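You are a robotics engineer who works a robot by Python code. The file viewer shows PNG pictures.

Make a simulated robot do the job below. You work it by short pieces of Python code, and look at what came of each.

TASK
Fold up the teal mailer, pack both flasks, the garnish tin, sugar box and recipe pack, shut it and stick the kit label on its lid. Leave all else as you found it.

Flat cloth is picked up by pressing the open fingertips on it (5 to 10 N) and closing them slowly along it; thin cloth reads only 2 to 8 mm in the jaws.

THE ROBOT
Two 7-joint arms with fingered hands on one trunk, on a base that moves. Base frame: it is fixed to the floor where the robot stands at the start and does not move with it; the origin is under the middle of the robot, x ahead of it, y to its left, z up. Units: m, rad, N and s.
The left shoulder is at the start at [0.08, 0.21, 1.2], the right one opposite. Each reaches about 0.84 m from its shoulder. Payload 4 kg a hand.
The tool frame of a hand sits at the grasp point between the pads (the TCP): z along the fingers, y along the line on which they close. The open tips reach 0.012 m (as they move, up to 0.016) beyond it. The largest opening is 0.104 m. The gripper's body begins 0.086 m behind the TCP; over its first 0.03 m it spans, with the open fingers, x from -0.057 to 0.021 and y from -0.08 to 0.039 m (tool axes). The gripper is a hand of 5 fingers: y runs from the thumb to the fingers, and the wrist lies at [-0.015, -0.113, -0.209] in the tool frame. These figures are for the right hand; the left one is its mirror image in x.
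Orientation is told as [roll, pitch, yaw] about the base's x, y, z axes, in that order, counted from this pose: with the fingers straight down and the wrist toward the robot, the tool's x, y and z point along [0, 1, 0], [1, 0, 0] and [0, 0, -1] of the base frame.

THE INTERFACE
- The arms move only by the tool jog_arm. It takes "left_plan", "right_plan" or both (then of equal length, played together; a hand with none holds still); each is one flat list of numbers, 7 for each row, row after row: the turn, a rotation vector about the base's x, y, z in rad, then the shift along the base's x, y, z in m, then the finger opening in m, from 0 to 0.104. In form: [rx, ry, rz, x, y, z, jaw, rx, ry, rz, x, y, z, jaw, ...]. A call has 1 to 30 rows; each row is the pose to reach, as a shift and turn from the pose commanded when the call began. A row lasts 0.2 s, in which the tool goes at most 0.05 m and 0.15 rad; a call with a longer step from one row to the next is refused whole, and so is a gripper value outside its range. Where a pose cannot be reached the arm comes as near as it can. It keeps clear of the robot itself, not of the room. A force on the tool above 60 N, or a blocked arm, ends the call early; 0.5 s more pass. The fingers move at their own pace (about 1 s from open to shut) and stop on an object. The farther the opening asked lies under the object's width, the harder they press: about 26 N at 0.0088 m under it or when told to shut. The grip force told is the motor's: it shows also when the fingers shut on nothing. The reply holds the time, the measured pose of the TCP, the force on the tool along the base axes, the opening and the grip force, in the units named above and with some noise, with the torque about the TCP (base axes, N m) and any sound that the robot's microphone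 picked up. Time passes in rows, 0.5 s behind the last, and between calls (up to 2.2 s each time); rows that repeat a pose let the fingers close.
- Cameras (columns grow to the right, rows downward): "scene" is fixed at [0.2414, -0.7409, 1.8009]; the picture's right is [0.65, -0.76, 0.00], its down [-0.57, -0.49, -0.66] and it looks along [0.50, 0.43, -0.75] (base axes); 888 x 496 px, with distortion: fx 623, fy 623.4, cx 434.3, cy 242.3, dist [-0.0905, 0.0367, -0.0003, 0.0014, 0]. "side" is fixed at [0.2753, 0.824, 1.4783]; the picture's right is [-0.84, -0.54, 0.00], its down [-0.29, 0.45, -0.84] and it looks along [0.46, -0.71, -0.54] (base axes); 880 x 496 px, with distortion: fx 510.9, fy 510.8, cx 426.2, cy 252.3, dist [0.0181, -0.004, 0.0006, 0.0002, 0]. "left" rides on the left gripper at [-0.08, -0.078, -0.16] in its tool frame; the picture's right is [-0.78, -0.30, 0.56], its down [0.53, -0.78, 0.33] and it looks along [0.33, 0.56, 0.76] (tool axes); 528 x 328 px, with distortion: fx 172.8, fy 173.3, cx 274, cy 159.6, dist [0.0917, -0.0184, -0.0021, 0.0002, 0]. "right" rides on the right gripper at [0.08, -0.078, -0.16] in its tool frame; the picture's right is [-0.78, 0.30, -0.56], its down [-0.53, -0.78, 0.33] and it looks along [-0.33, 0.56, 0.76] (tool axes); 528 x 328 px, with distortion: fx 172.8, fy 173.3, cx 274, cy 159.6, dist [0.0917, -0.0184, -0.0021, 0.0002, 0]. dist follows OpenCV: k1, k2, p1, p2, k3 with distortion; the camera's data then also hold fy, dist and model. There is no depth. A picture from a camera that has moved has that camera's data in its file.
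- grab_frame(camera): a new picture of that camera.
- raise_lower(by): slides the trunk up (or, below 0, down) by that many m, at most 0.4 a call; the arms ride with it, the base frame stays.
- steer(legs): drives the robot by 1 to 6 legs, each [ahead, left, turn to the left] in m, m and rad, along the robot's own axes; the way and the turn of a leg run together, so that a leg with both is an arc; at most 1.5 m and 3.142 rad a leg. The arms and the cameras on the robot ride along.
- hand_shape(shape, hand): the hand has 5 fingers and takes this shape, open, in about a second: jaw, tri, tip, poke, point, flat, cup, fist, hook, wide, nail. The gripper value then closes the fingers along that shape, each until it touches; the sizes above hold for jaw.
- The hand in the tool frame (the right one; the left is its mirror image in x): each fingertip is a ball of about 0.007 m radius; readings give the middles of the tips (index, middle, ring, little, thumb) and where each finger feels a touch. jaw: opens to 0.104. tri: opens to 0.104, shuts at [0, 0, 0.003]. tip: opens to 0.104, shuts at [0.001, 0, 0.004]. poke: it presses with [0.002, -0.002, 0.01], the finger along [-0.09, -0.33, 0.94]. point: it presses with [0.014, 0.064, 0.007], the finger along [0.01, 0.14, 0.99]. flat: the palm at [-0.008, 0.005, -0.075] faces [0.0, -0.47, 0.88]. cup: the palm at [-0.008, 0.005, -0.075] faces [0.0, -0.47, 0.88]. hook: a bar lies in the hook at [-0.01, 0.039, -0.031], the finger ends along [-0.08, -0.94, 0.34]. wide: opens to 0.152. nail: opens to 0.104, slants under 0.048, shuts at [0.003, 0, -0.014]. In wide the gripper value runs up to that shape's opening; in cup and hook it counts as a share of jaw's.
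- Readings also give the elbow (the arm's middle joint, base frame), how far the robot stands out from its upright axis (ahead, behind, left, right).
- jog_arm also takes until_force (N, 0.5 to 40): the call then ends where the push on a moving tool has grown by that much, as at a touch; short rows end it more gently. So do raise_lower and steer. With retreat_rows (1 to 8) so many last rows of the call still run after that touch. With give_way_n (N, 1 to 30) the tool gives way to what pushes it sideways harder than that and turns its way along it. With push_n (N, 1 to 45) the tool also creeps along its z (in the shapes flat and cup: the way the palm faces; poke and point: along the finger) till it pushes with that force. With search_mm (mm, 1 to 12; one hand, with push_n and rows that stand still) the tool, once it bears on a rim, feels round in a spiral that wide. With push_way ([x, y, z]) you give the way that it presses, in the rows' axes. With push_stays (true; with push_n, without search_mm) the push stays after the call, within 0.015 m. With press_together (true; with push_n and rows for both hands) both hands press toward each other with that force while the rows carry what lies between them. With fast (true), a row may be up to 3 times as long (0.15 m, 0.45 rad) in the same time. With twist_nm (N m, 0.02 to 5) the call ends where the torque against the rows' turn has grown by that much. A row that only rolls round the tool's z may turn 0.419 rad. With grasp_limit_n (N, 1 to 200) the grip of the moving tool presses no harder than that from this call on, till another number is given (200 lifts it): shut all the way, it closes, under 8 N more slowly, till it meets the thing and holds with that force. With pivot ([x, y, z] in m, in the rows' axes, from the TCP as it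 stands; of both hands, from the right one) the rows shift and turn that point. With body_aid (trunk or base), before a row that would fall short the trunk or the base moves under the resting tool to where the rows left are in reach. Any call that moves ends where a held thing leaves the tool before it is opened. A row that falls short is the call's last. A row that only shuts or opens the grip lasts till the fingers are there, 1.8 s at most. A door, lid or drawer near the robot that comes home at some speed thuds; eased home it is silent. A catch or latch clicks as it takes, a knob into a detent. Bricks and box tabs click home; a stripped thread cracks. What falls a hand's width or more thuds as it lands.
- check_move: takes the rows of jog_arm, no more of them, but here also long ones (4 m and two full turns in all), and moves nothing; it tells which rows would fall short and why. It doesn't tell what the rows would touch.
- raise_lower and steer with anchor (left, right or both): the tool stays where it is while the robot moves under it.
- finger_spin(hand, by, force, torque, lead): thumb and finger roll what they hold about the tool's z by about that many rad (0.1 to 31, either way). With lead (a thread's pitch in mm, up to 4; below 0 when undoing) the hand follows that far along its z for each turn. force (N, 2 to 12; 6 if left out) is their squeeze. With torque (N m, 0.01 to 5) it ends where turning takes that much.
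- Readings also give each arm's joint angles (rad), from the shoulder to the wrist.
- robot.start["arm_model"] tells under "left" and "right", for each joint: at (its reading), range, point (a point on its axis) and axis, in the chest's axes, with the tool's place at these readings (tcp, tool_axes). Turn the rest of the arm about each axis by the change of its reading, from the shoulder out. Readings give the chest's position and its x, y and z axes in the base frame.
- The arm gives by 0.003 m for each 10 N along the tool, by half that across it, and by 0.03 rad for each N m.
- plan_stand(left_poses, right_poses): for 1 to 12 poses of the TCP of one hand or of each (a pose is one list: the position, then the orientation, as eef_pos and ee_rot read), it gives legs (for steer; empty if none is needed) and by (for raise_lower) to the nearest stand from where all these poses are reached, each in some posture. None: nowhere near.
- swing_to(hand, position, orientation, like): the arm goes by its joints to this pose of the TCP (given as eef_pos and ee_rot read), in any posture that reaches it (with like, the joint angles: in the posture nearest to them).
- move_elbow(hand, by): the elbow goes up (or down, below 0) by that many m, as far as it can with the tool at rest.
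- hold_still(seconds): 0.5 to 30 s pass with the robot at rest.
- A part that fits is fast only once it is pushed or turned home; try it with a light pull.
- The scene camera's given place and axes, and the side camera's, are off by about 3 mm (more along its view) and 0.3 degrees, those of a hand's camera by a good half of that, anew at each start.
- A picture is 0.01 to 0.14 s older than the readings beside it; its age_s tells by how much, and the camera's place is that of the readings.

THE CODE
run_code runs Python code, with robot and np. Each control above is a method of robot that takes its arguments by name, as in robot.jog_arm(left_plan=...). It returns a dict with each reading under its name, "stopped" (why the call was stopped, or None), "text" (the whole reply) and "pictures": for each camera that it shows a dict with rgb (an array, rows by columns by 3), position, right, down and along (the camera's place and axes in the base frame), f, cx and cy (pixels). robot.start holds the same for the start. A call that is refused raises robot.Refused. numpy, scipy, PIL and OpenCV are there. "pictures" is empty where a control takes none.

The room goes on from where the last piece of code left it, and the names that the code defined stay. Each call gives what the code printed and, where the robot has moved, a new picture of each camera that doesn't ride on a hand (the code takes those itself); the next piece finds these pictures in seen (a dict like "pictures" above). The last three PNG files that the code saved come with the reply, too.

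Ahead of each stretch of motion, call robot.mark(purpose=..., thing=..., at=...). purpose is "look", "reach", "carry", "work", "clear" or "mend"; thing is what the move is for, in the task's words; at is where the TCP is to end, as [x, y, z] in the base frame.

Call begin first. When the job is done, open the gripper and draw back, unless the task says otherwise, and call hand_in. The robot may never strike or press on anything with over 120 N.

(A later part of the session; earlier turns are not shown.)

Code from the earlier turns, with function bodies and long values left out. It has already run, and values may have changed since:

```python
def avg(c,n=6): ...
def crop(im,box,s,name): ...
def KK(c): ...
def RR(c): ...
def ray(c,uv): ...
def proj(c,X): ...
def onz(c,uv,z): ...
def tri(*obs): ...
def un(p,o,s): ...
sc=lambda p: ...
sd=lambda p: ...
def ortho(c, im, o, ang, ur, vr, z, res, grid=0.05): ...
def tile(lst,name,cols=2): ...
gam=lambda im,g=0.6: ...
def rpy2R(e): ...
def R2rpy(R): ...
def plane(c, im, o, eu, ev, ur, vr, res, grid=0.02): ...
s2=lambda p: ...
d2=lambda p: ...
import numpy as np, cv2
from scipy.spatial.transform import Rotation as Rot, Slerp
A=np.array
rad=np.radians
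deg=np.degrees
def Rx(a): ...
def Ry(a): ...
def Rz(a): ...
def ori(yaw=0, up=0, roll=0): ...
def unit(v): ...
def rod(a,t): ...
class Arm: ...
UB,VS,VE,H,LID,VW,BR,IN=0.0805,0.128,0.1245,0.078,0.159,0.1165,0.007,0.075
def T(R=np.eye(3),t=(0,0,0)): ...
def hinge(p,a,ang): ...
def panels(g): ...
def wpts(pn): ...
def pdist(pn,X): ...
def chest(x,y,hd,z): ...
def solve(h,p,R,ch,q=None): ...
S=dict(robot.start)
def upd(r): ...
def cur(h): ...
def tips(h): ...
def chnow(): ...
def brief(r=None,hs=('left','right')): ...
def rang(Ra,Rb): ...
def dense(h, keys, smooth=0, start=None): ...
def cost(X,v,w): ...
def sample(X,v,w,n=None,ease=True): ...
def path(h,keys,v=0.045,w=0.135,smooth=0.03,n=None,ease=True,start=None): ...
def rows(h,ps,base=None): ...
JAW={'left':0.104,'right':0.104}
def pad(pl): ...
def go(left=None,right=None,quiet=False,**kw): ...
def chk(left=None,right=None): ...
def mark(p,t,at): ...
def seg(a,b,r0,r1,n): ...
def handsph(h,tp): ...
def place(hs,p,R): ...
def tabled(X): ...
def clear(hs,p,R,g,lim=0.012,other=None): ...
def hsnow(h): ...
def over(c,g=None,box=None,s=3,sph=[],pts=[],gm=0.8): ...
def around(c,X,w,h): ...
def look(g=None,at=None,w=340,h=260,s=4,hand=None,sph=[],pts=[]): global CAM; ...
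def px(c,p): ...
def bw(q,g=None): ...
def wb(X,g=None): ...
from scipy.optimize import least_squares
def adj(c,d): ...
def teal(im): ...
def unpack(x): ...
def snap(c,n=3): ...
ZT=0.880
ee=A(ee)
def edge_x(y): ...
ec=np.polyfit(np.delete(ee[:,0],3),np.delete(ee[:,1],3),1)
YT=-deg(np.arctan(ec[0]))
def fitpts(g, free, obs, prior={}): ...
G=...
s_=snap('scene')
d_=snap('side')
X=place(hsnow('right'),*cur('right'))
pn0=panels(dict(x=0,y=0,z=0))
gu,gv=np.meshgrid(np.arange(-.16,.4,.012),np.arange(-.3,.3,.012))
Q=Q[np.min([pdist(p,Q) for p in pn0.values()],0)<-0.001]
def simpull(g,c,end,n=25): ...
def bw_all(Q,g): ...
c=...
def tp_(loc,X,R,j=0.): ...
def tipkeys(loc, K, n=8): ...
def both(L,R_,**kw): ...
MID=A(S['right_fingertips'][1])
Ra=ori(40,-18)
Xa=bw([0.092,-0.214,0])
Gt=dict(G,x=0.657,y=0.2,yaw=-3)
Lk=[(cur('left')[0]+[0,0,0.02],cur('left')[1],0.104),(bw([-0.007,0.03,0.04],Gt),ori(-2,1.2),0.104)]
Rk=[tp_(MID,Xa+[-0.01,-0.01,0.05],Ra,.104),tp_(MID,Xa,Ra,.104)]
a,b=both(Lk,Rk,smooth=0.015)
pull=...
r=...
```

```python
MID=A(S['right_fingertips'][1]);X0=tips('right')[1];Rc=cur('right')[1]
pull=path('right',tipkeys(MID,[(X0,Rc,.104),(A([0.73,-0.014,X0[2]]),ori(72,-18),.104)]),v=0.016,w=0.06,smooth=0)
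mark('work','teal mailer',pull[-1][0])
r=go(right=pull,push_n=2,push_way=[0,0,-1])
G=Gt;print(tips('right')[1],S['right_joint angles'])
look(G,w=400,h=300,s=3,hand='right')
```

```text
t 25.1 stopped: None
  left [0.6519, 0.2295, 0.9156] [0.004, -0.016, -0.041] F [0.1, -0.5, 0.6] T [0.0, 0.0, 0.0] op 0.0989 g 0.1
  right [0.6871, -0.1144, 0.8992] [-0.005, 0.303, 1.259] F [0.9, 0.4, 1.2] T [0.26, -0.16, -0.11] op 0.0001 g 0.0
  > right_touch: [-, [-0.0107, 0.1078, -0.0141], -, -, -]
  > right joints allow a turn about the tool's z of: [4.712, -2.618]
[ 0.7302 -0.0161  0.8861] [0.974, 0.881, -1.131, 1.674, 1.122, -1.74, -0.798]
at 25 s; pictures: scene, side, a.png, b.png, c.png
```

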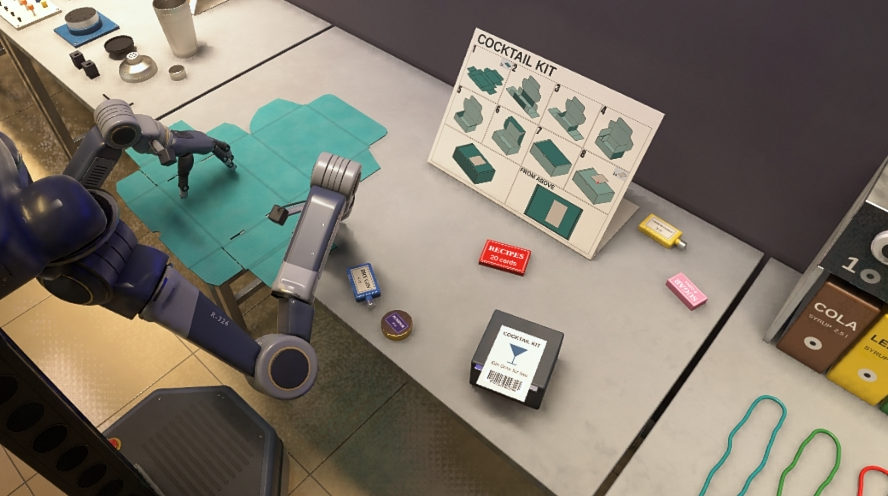

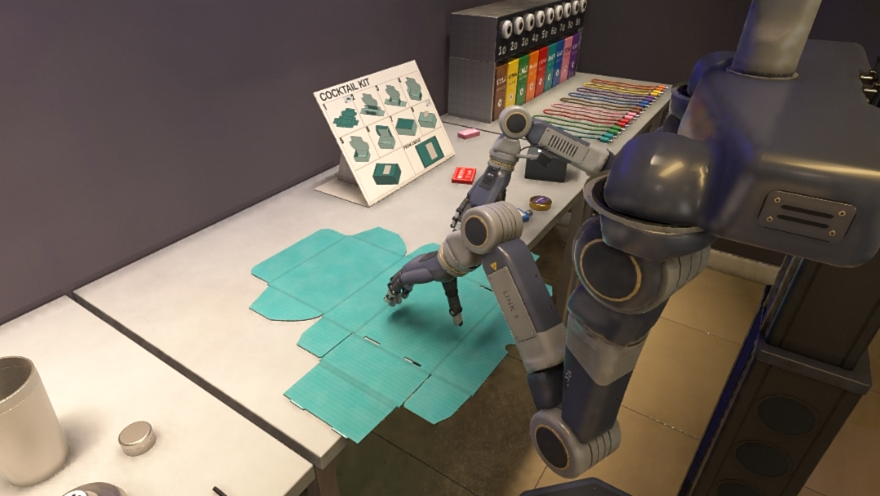

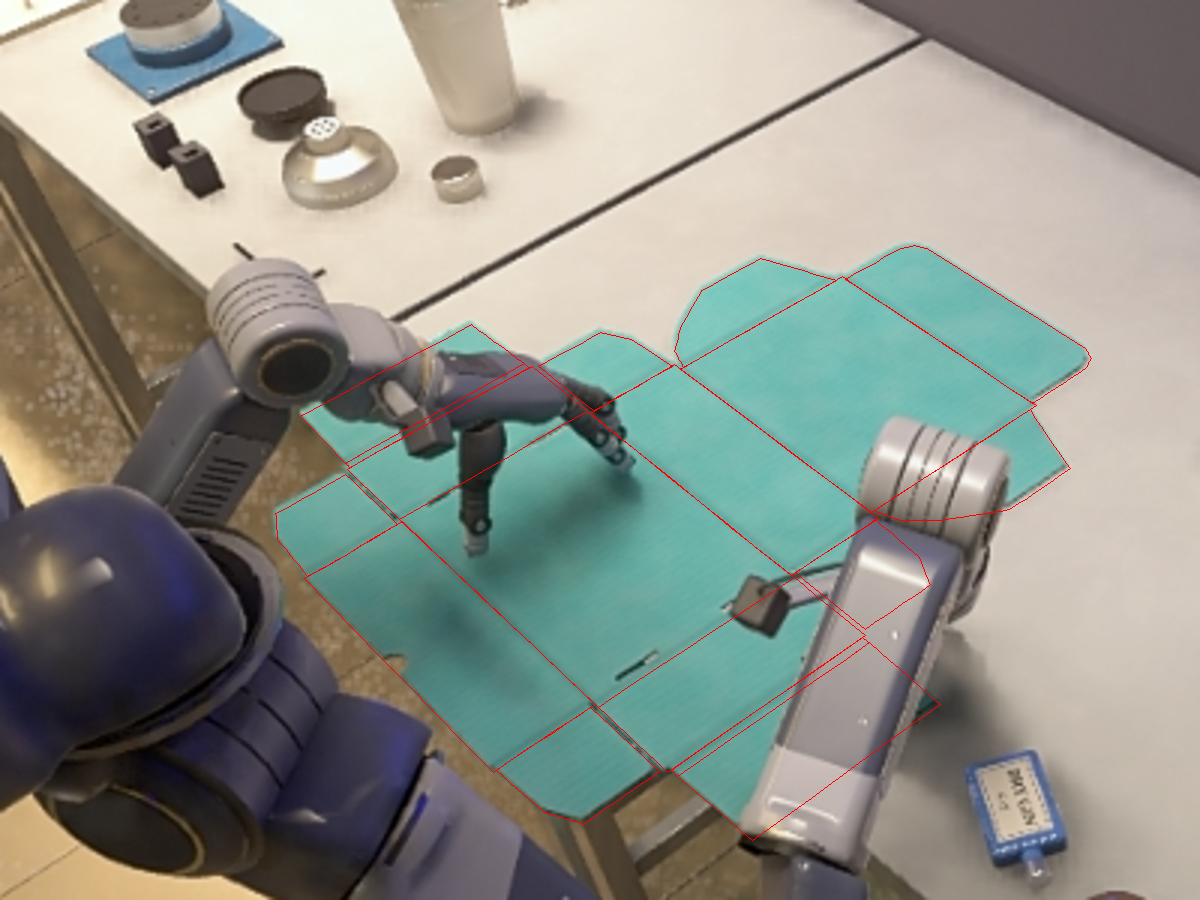

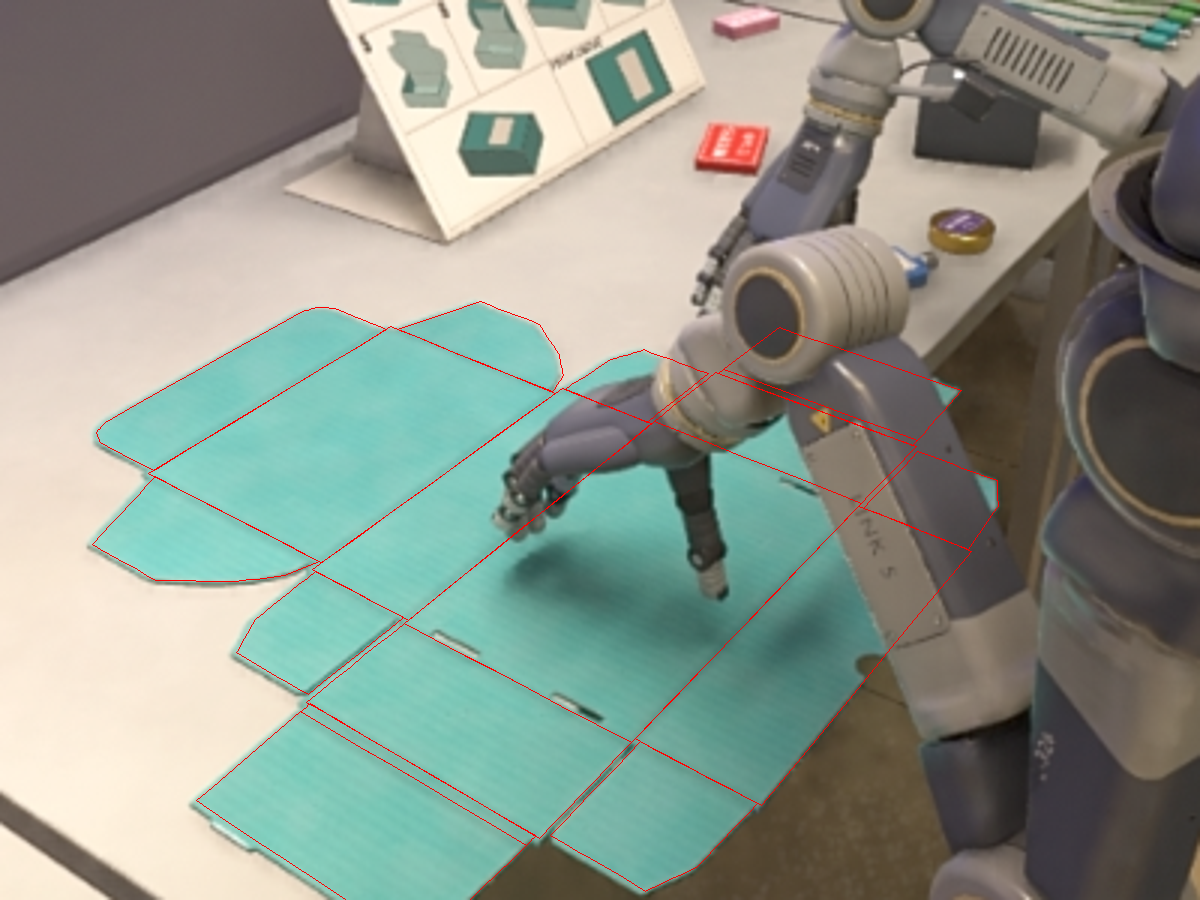

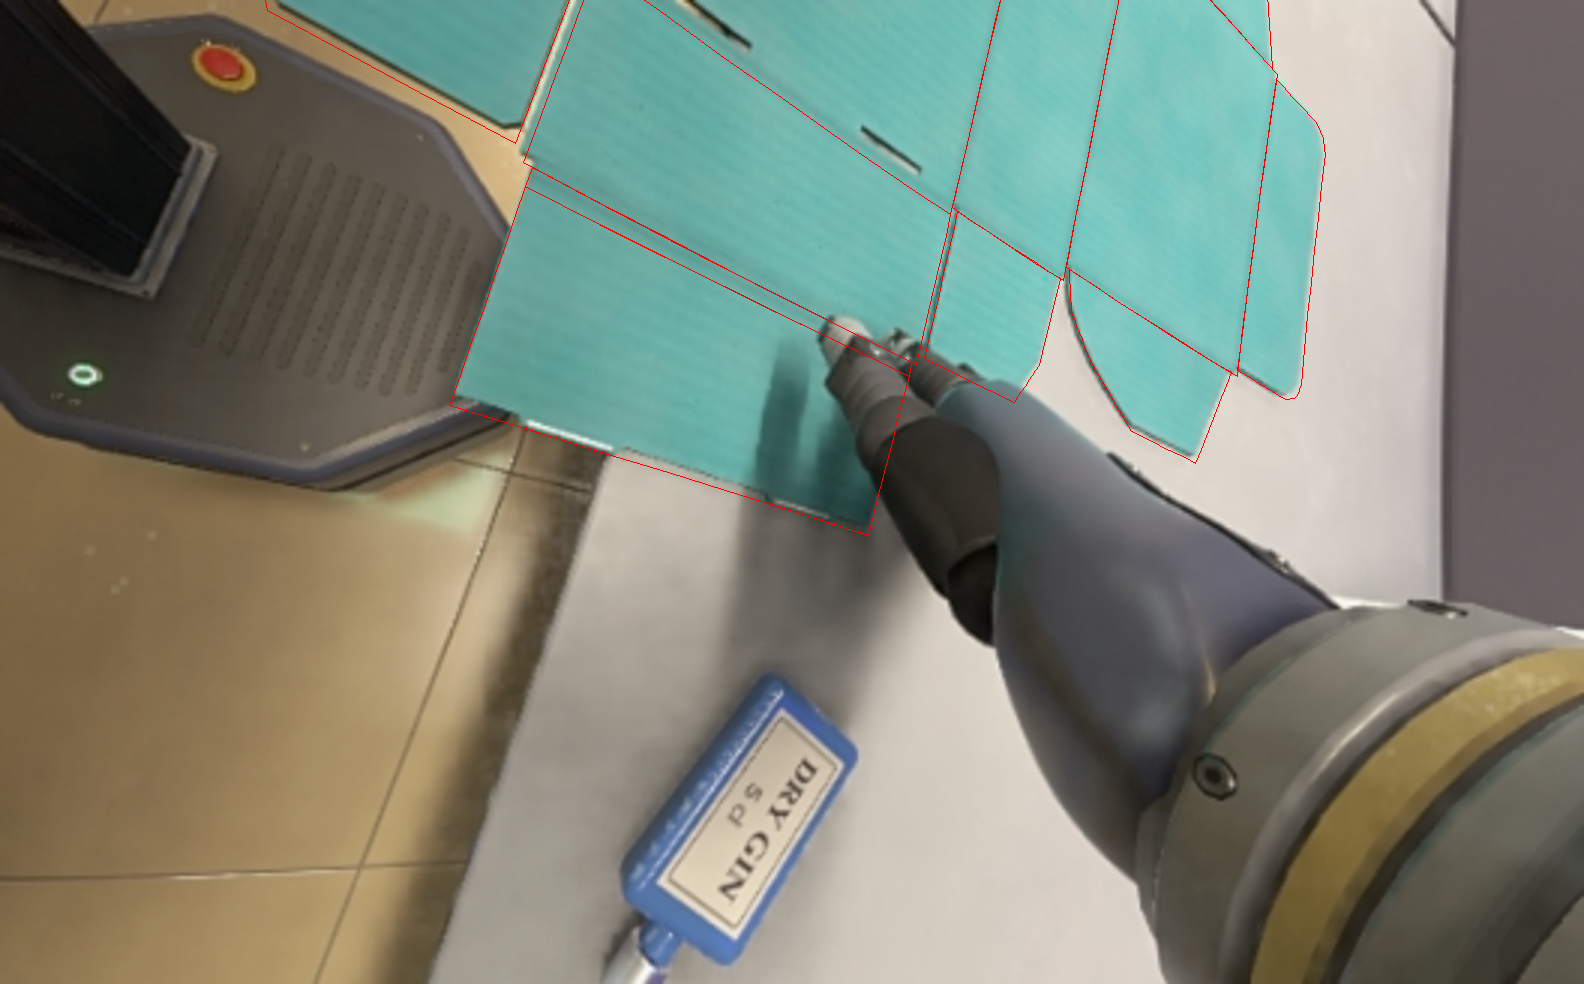

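```python
G=fitpts(G,['x','y','yaw'],[('bot',(.0755,.288),'scene',(471,322)),('bot',(.287,-.186),'scene',(1070,467)),('bot',(.287,.186),'scene',(761,257)),('bot',(.0755,.288),'side',(192,803)),('bot',(.287,.186),'side',(88,547)),('bot',(.287,-.186),'side',(480,302)),('bot',(-.0755,-.288),'right',(455,398)),('bot',(.044,-.121),'right',(891,151)),('bot',(.044,.121),'side',(455,643))])
FLAT=[[0.0116,0.0979,-0.0257],[-0.0103,0.1054,-0.0195],[-0.0323,0.0977,-0.0241],[-0.0549,0.075,-0.0362],[0.04,0.0559,-0.0462]];MID=A(FLAT[1]);HF=handsph('right',FLAT)
ue=wb([edge_x(0.23),0.23,0])[0];print('edge u',ue)
THL=A(S['left_fingertips'][4]);Y=G['yaw']
def rock(a,extra=3,press=0.0):
    g=dict(G,tilt=a,piv=ue);M=panels(g)['bot'][0];X=M[:3,:3]@A([-0.069,0.03,0.0015+0.007-press])+M[:3,3]
    return tp_(THL,X,ori(Y,1.2+extra+a),0.104)
Lk=[rock(0,3,-0.003)]
Ru=ori(Y+88,20);Xu=bw([0.15,-0.225,0.0075])
X0=tips('right')[1]
Rk=tipkeys(MID,[(X0,cur('right')[1],.104),(X0+[0.02,-0.008,0.015],ori(76,-10),.104),(Xu+[0,0,0.012],Ru,.104),(Xu,Ru,.104)])
a=path('left',Lk,v=0.012);b=path('right',Rk,smooth=0.008)
tl=path('left',[rock(t) for t in np.arange(0,15.1,1)],v=0.006,w=0.04,smooth=0,start=Lk[-1])
for t in (0,15): print(t,clear(HF,*Rk[-1][:2],dict(G,tilt=t,piv=ue)),'|',clear(hsnow('left'),*rock(t)[:2],dict(G,tilt=t,piv=ue)))
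ins=tp_(MID,bw([0.15,-0.10,0.0075]),Ru,.104)
print(clear(HF,*ins[:2],dict(G,tilt=15,piv=ue)))
ok=chk(left=a+tl,right=b+[ins]);print(len(a),len(b),len(tl))
```

```text
{'x': 0.6577, 'y': 0.2024, 'yaw': -3.0464} res [0.2 0.6 0.6 0.3 0.6 0.9 0.6 1.6 0.3]
edge u -0.04078930424389284
0 table-midT:2 | bot-thT:-1 F-thT:5 table-midT:9
15 table-midT:2 | bot-thT:-0 F-thT:5
eBR-palm:-12 table-midT:2
every row is in reach
3 7 9
at 25 s; pictures: scene, side
```

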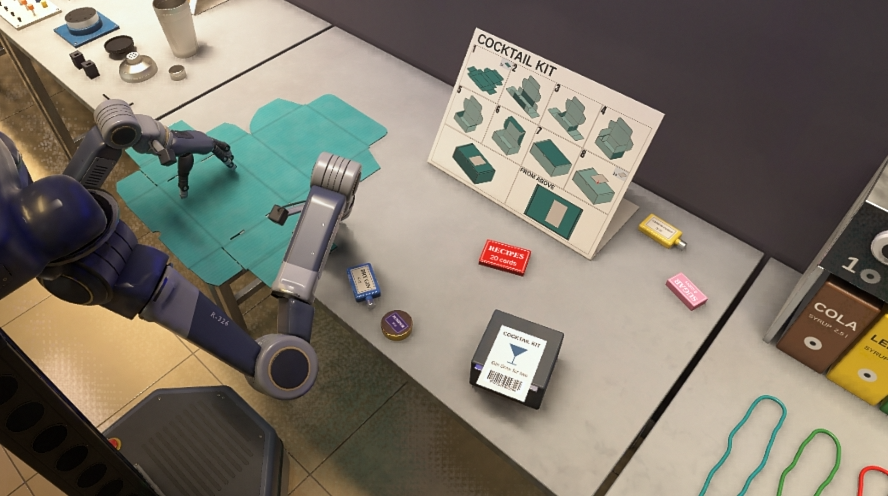

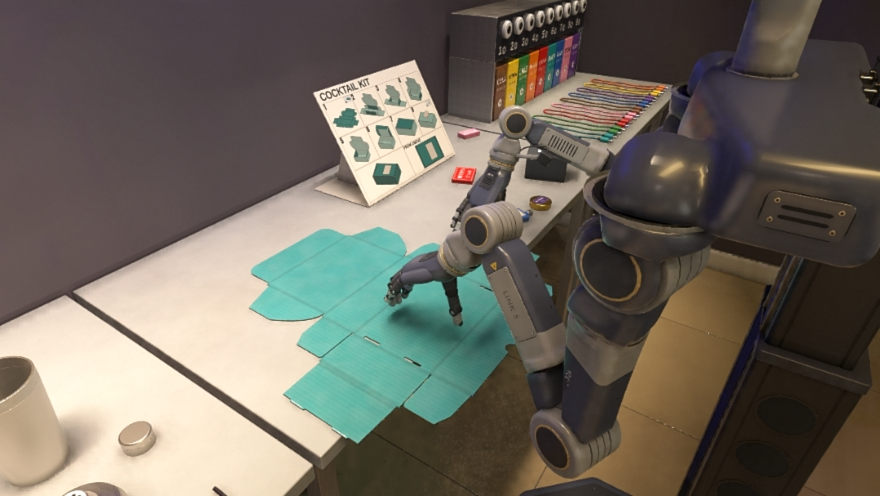

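```python
Xu=bw([0.15,-0.225,0.009])
Rk=tipkeys(MID,[(X0,cur('right')[1],.104),(X0+[0.02,-0.008,0.015],ori(76,-10),.104),(Xu+[0,0,0.012],Ru,.104),(Xu,Ru,.104)])
b=path('right',Rk,smooth=0.008,w=0.11);a=path('left',Lk,n=len(b))
mark('work','teal mailer',tl[-1][0])
r=go(left=a+tl,right=b)
print(S['right_elbow'],wb(tips('right')))
look(dict(G,tilt=15,piv=ue),w=400,h=300,s=3,hand='right')
```

```text
t 28.9 stopped: None
  left [0.6446, 0.2329, 0.9042] [-0.002, -0.328, -0.054] F [-0.3, 1.0, 3.1] T [0.02, 0.25, 0.01] op 0.0967 g 0.1
  right [0.7761, -0.12, 0.8354] [0.002, -0.336, 1.484] F [1.3, 0.8, -1.0] T [0.03, -0.01, -0.01] op 0.0001 g 0.0
  > left_touch: [-, -, -, -, [0.0021, -0.0649, 0.0065]]
  > left joints allow a turn about the tool's z of: [1.745, -1.047]
  > right joints allow a turn about the tool's z of: [4.538, -1.222]
[0.481, -0.2494, 1.0023] [[ 0.1266 -0.2314  0.0107]
 [ 0.1495 -0.2233  0.008 ]
 [ 0.1705 -0.2325  0.009 ]
 [ 0.1922 -0.2586  0.0129]
 [ 0.0967 -0.2768  0.0162]]
at 32 s; pictures: scene, side, a.png, b.png, c.png
```

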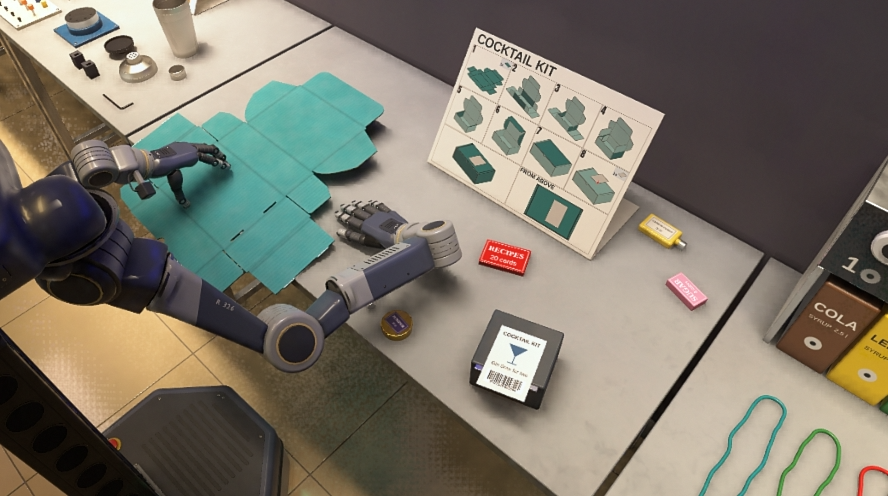

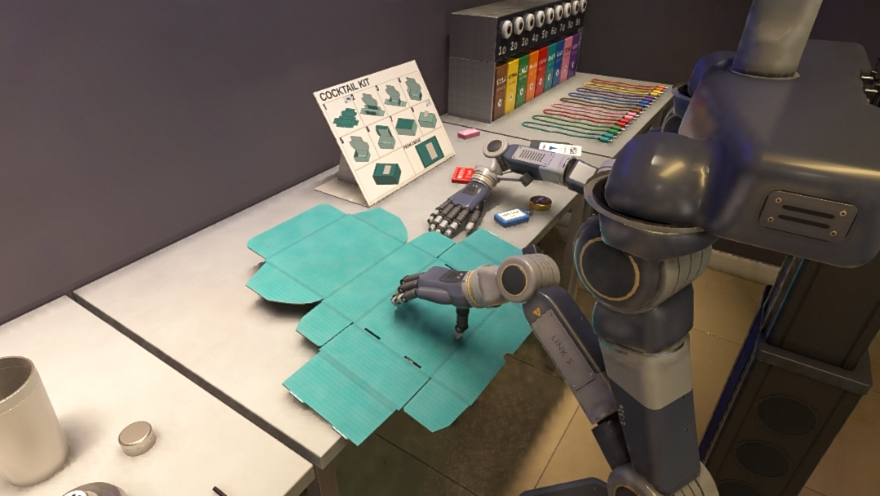

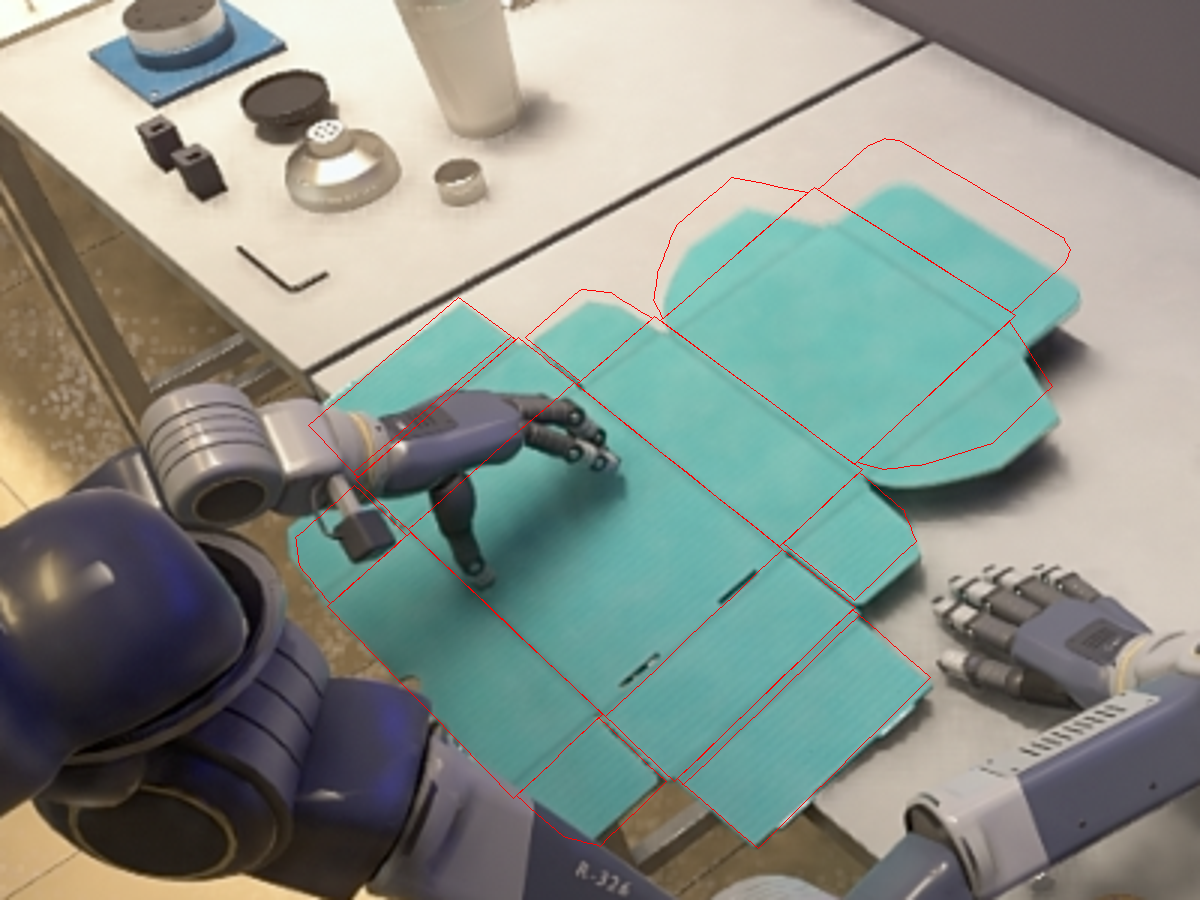

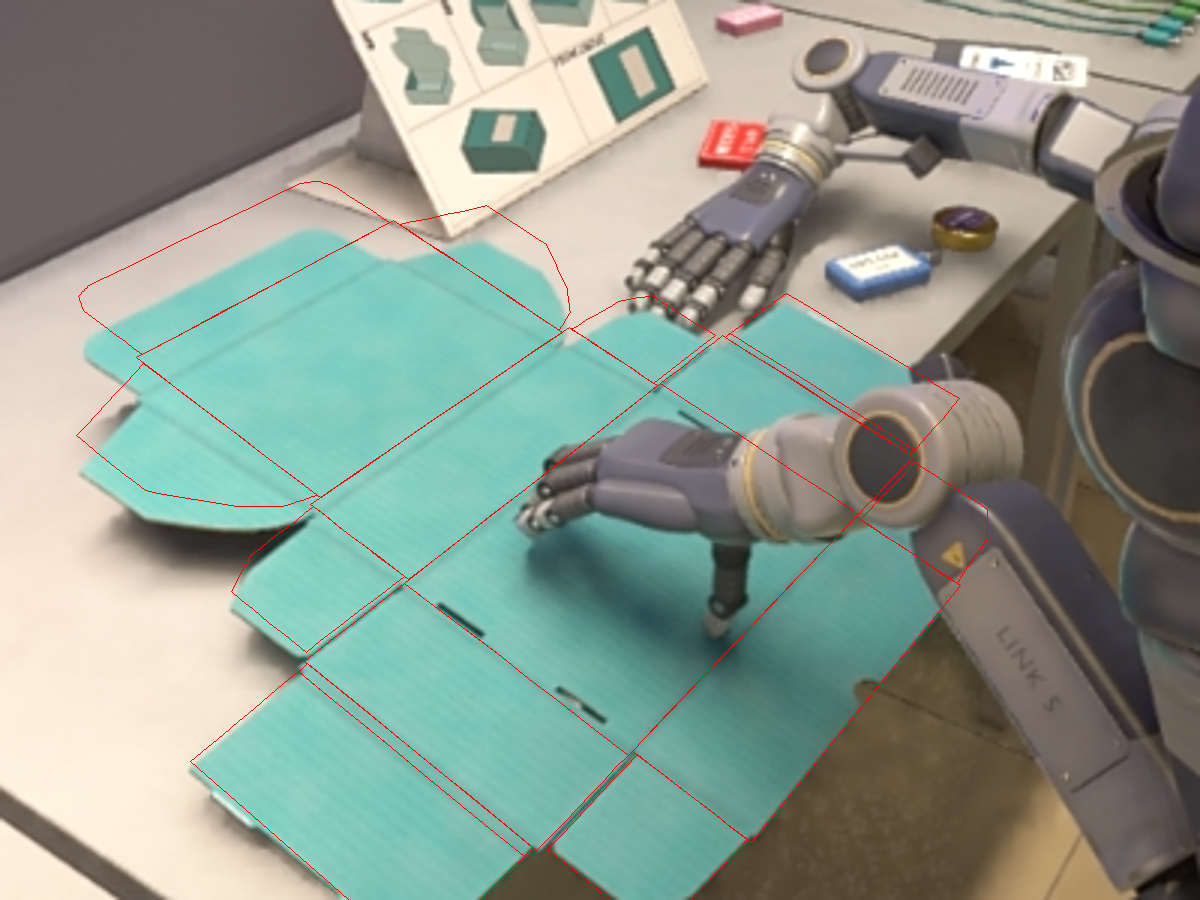

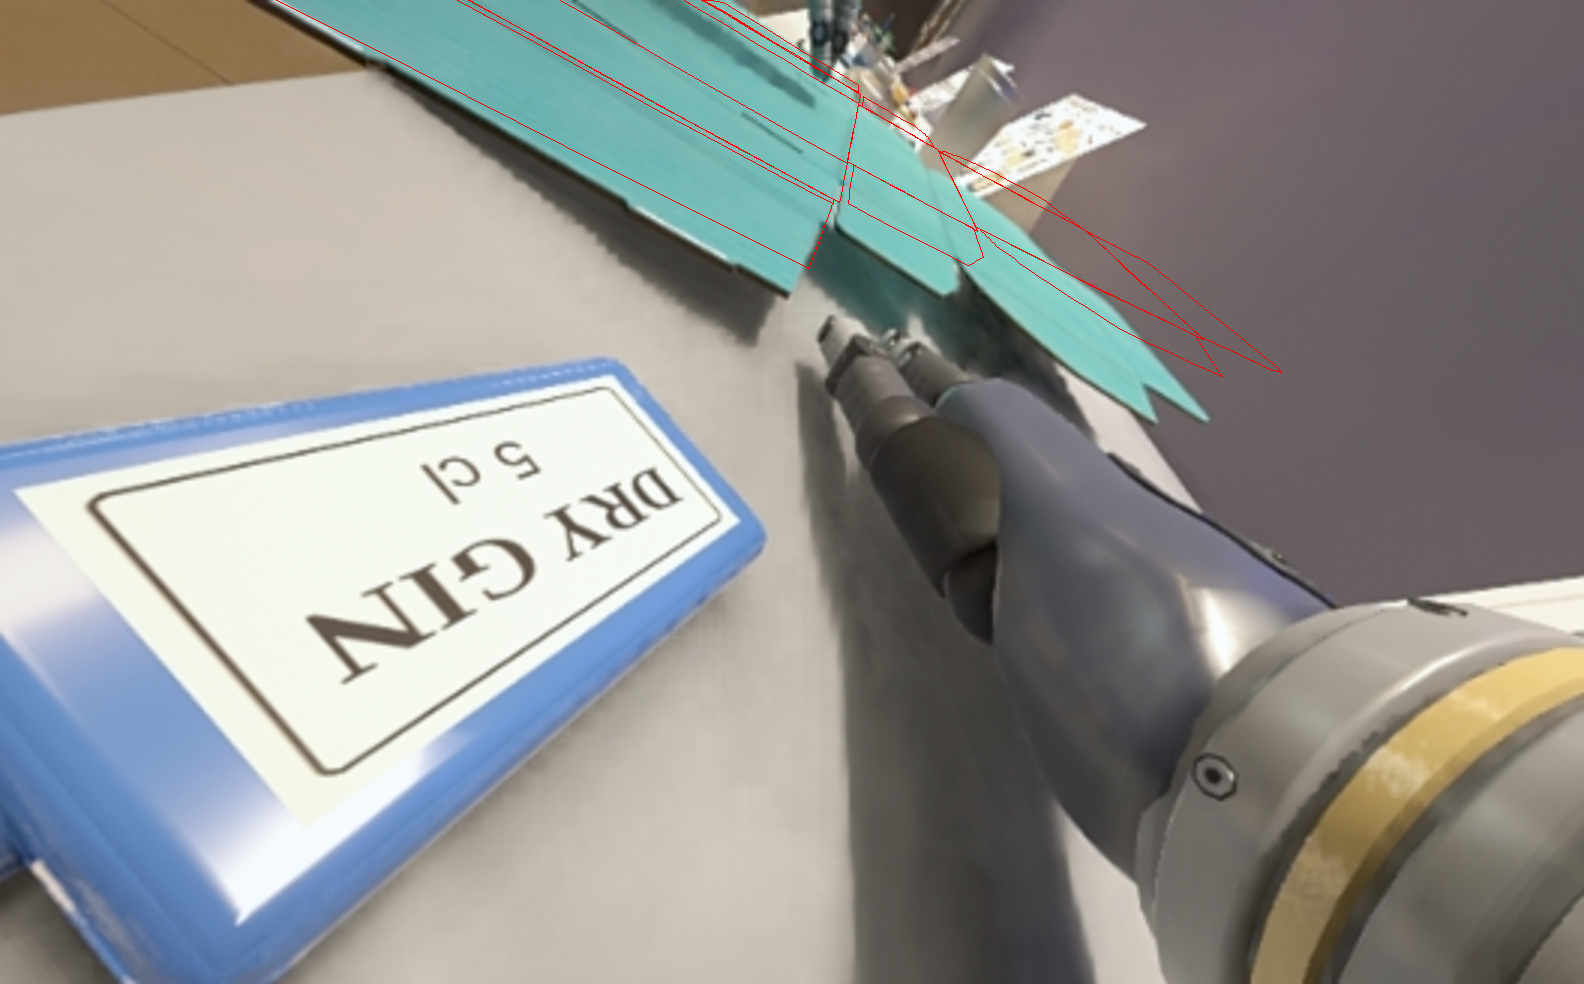

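```python
Gt=fitpts(dict(G,tilt=13,piv=ue,B=-3,lid=-2),['x','y','yaw','tilt','B','lid'],[('iL',(.0755,.288),'scene',(459,303)),('iR',(.0755,-.288),'scene',(932,681)),('iR',(-.0755,-.288),'scene',(757,847)),('wR',(.287,-.186),'scene',(1058,422)),('wL',(.287,.186),'scene',(748,208)),('eBR',(.141,-.2015),'scene',(922,553)),
 ('iL',(.0755,.288),'side',(190,771)),('wL',(.287,.186),'side',(80,474)),('wR',(.287,-.186),'side',(478,241)),('eBL',(.141,.2015),'side',(230,608)),('bot',(.044,.121),'side',(461,618)),('bot',(-.044,.121),'side',(581,704)),('bot',(.044,-.121),'scene',(738,586)),('bot',(-.044,-.121),'scene',(640,670)),('eBR',(.141,-.2015),'right',(948,295)),('wR',(.287,-.186),'right',(1155,422))])
TH=A(FLAT[4])
def holdL(pr=0.002,up=0.8): return tp_(THL,bw([-0.069,0.03,0.0015+0.007-pr]),ori(Y,up),0.104)
def thpose(u,v,w,yaw,up,roll=0): return tp_(TH,bw([u,v,w]),ori(Y+yaw,up,roll),.104)
def wallang(hs,pose,key='B',g=None,pn=('B','lid'),lo=0,hi=140):
    X=place(hs,*pose[:2]);g=g or G
    for a in np.arange(hi,lo-1,-1.):
        P_=panels(dict(g,**{key:a}))
        if min((pdist(P_[n],X[:,:3])-X[:,3]).min() for n in pn)<0: return a
def arcB(t,r=0.105,off=0.009): t=rad(t);return UB+r*np.cos(t)+off*np.sin(t),r*np.sin(t)-off*np.cos(t)
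KB=[tp_(MID,bw([0.152,-0.135,0.011]),ori(Y+88,24),.104),tp_(MID,bw([0.16,-0.10,0.026]),ori(Y+88,29),.104),thpose(0.122,-0.125,0.042,90,32),thpose(0.130,-0.10,0.068,92,32)]
KB+=[thpose(arcB(t)[0],-0.092,arcB(t)[1],95+(t-65)*0.12,32) for t in range(65,121,5)]
for k in KB:
    a=wallang(HF,k) or 0;print(a,clear(HF,*k[:2],dict(G,B=a)),'|',clear(hsnow('left'),*holdL()[:2],dict(G,B=a),other=place(HF,*k[:2])))
chk(right=KB)
```

```text
{'x': 0.6574, 'y': 0.2028, 'yaw': -3.0136, 'tilt': 11.9194, 'B': -4.1582, 'lid': -0.4135} res [0.7 0.3 0.4 1.8 0.9 0.4 0.6 1.2 1.1 0.4 0.5 0.9 0.5 0.7 0.2 2.2]
0 B-midT:7 eBR-midT:3 wR-ringT:4 table-midT:5 | bot-midT:-3 F-thT:4 table-midT:0
35.0 B-idxD:-0 lid-idxD:9 eBR-thD:-10 wR-midD:9 | bot-midT:-3 F-thT:4 table-midT:0
54.0 B-thT:-0 eBR-thT:-0 | bot-midT:-3 F-thT:4 table-midT:0
60.0 B-thT:2 lid-thT:-0 eBR-thD:11 wR-thD:6 | bot-midT:-3 F-thT:4 table-midT:0
65.0 lid-thT:-0 wR-thD:10 | bot-midT:-3 F-thT:4 table-midT:0
70.0 lid-thT:-0 wR-thD:10 | bot-midT:-3 F-thT:4 table-midT:0
75.0 lid-thT:-0 wR-thD:10 | bot-midT:-3 F-thT:4 table-midT:0
79.0 lid-thT:-2 wR-thD:9 | bot-midT:-3 F-thT:4 table-midT:0
84.0 lid-thT:-2 wR-thD:9 | bot-midT:-3 F-thT:4 table-midT:0
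89.0 lid-thT:-2 wR-thD:9 | bot-midT:-3 F-thT:4 table-midT:0
95.0 lid-thT:-0 wR-thD:10 | bot-midT:-3 F-thT:4 table-midT:0
100.0 lid-thT:-0 wR-thD:10 | bot-midT:-3 F-thT:4 B-litP:12 table-midT:0
104.0 lid-thT:-2 wR-thD:8 | bot-midT:-3 F-thT:4 B-litP:7 table-midT:0
110.0 lid-thT:-0 wR-thD:9 | bot-midT:-3 F-thT:4 B-litP:0 lid-litP:5 table-midT:0
115.0 lid-thT:-0 wR-thD:9 | bot-midT:-3 F-thT:4 B-litP:-5 lid-litP:-1 table-midT:0
119.0 lid-thT:-2 wR-thD:7 | bot-midT:-3 F-thT:4 B-litP:-10 lid-litP:-5 table-midT:0
every row is in reach
at 34 s; pictures: scene, side
```

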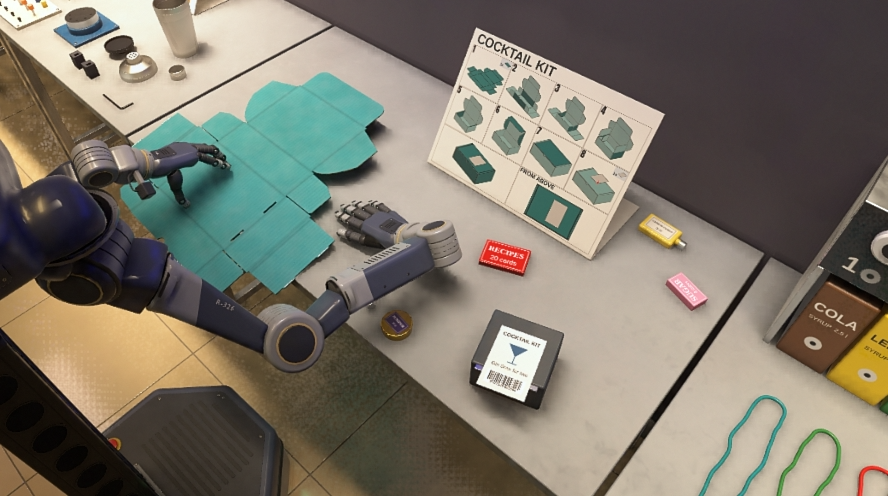

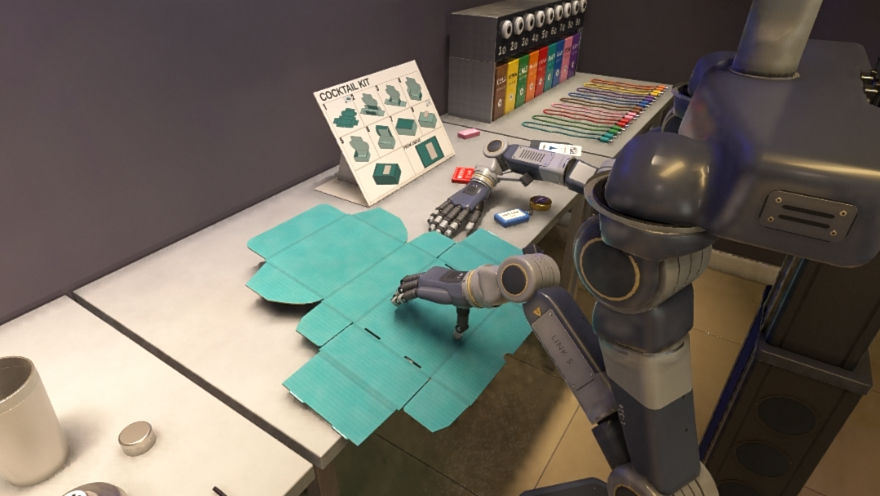

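```python
k0=tp_(MID,bw([0.152,-0.15,0.009]),ori(Y+88,24),.104)
b1=path('right',[k0,KB[0],KB[1]],v=0.02,w=0.06,smooth=0.01)
a1=path('left',[rock(t,3*t/15) for t in np.arange(14,0.9,-1)]+[holdL()],v=0.008,w=0.05,smooth=0)
stay=lambda h,n:[cur(h)+(JAW[h],)]*n
mark('work','teal mailer',KB[1][0])
r=go(left=stay('left',len(b1)-2)+a1+[a1[-1]],right=b1)
print(wb(tips('right')),wb(tips('left')))
look(dict(G,B=30),w=400,h=300,s=3,hand='right')
```

```text
t 37.4 stopped: None
  left [0.6496, 0.2343, 0.8969] [0.001, -0.049, -0.05] F [-2.8, 1.3, 18.4] T [0.08, -0.56, 0.0] op 0.0937 g 0.2
  right [0.7953, 0.0114, 0.8362] [0.0, -0.493, 1.481] F [1.3, -0.7, -7.9] T [-0.33, 0.06, -0.08] op 0.0961 g 0.1
  > left_touch: [-, [0.0073, 0.0606, 0.0105], -, -, [-0.0032, -0.0617, 0.0084]]
  > right_touch: [[0.0128, 0.0884, -0.0402], -, -, -, -]
  > left joints allow a turn about the tool's z of: [4.189, -0.873]
  > right joints allow a turn about the tool's z of: [4.538, -1.222]
[[ 0.1395 -0.1107  0.0186]
 [ 0.162  -0.1     0.0213]
 [ 0.1825 -0.11    0.0224]
 [ 0.2042 -0.1365  0.0223]
 [ 0.1085 -0.1546  0.0221]] [[ 0.0486  0.0257  0.0147]
 [ 0.0496  0.0426  0.0146]
 [ 0.05    0.0594  0.0178]
 [ 0.0457  0.0745  0.0379]
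 [-0.0657  0.032   0.012 ]]
at 40 s; pictures: scene, side, a.png, b.png, c.png
```

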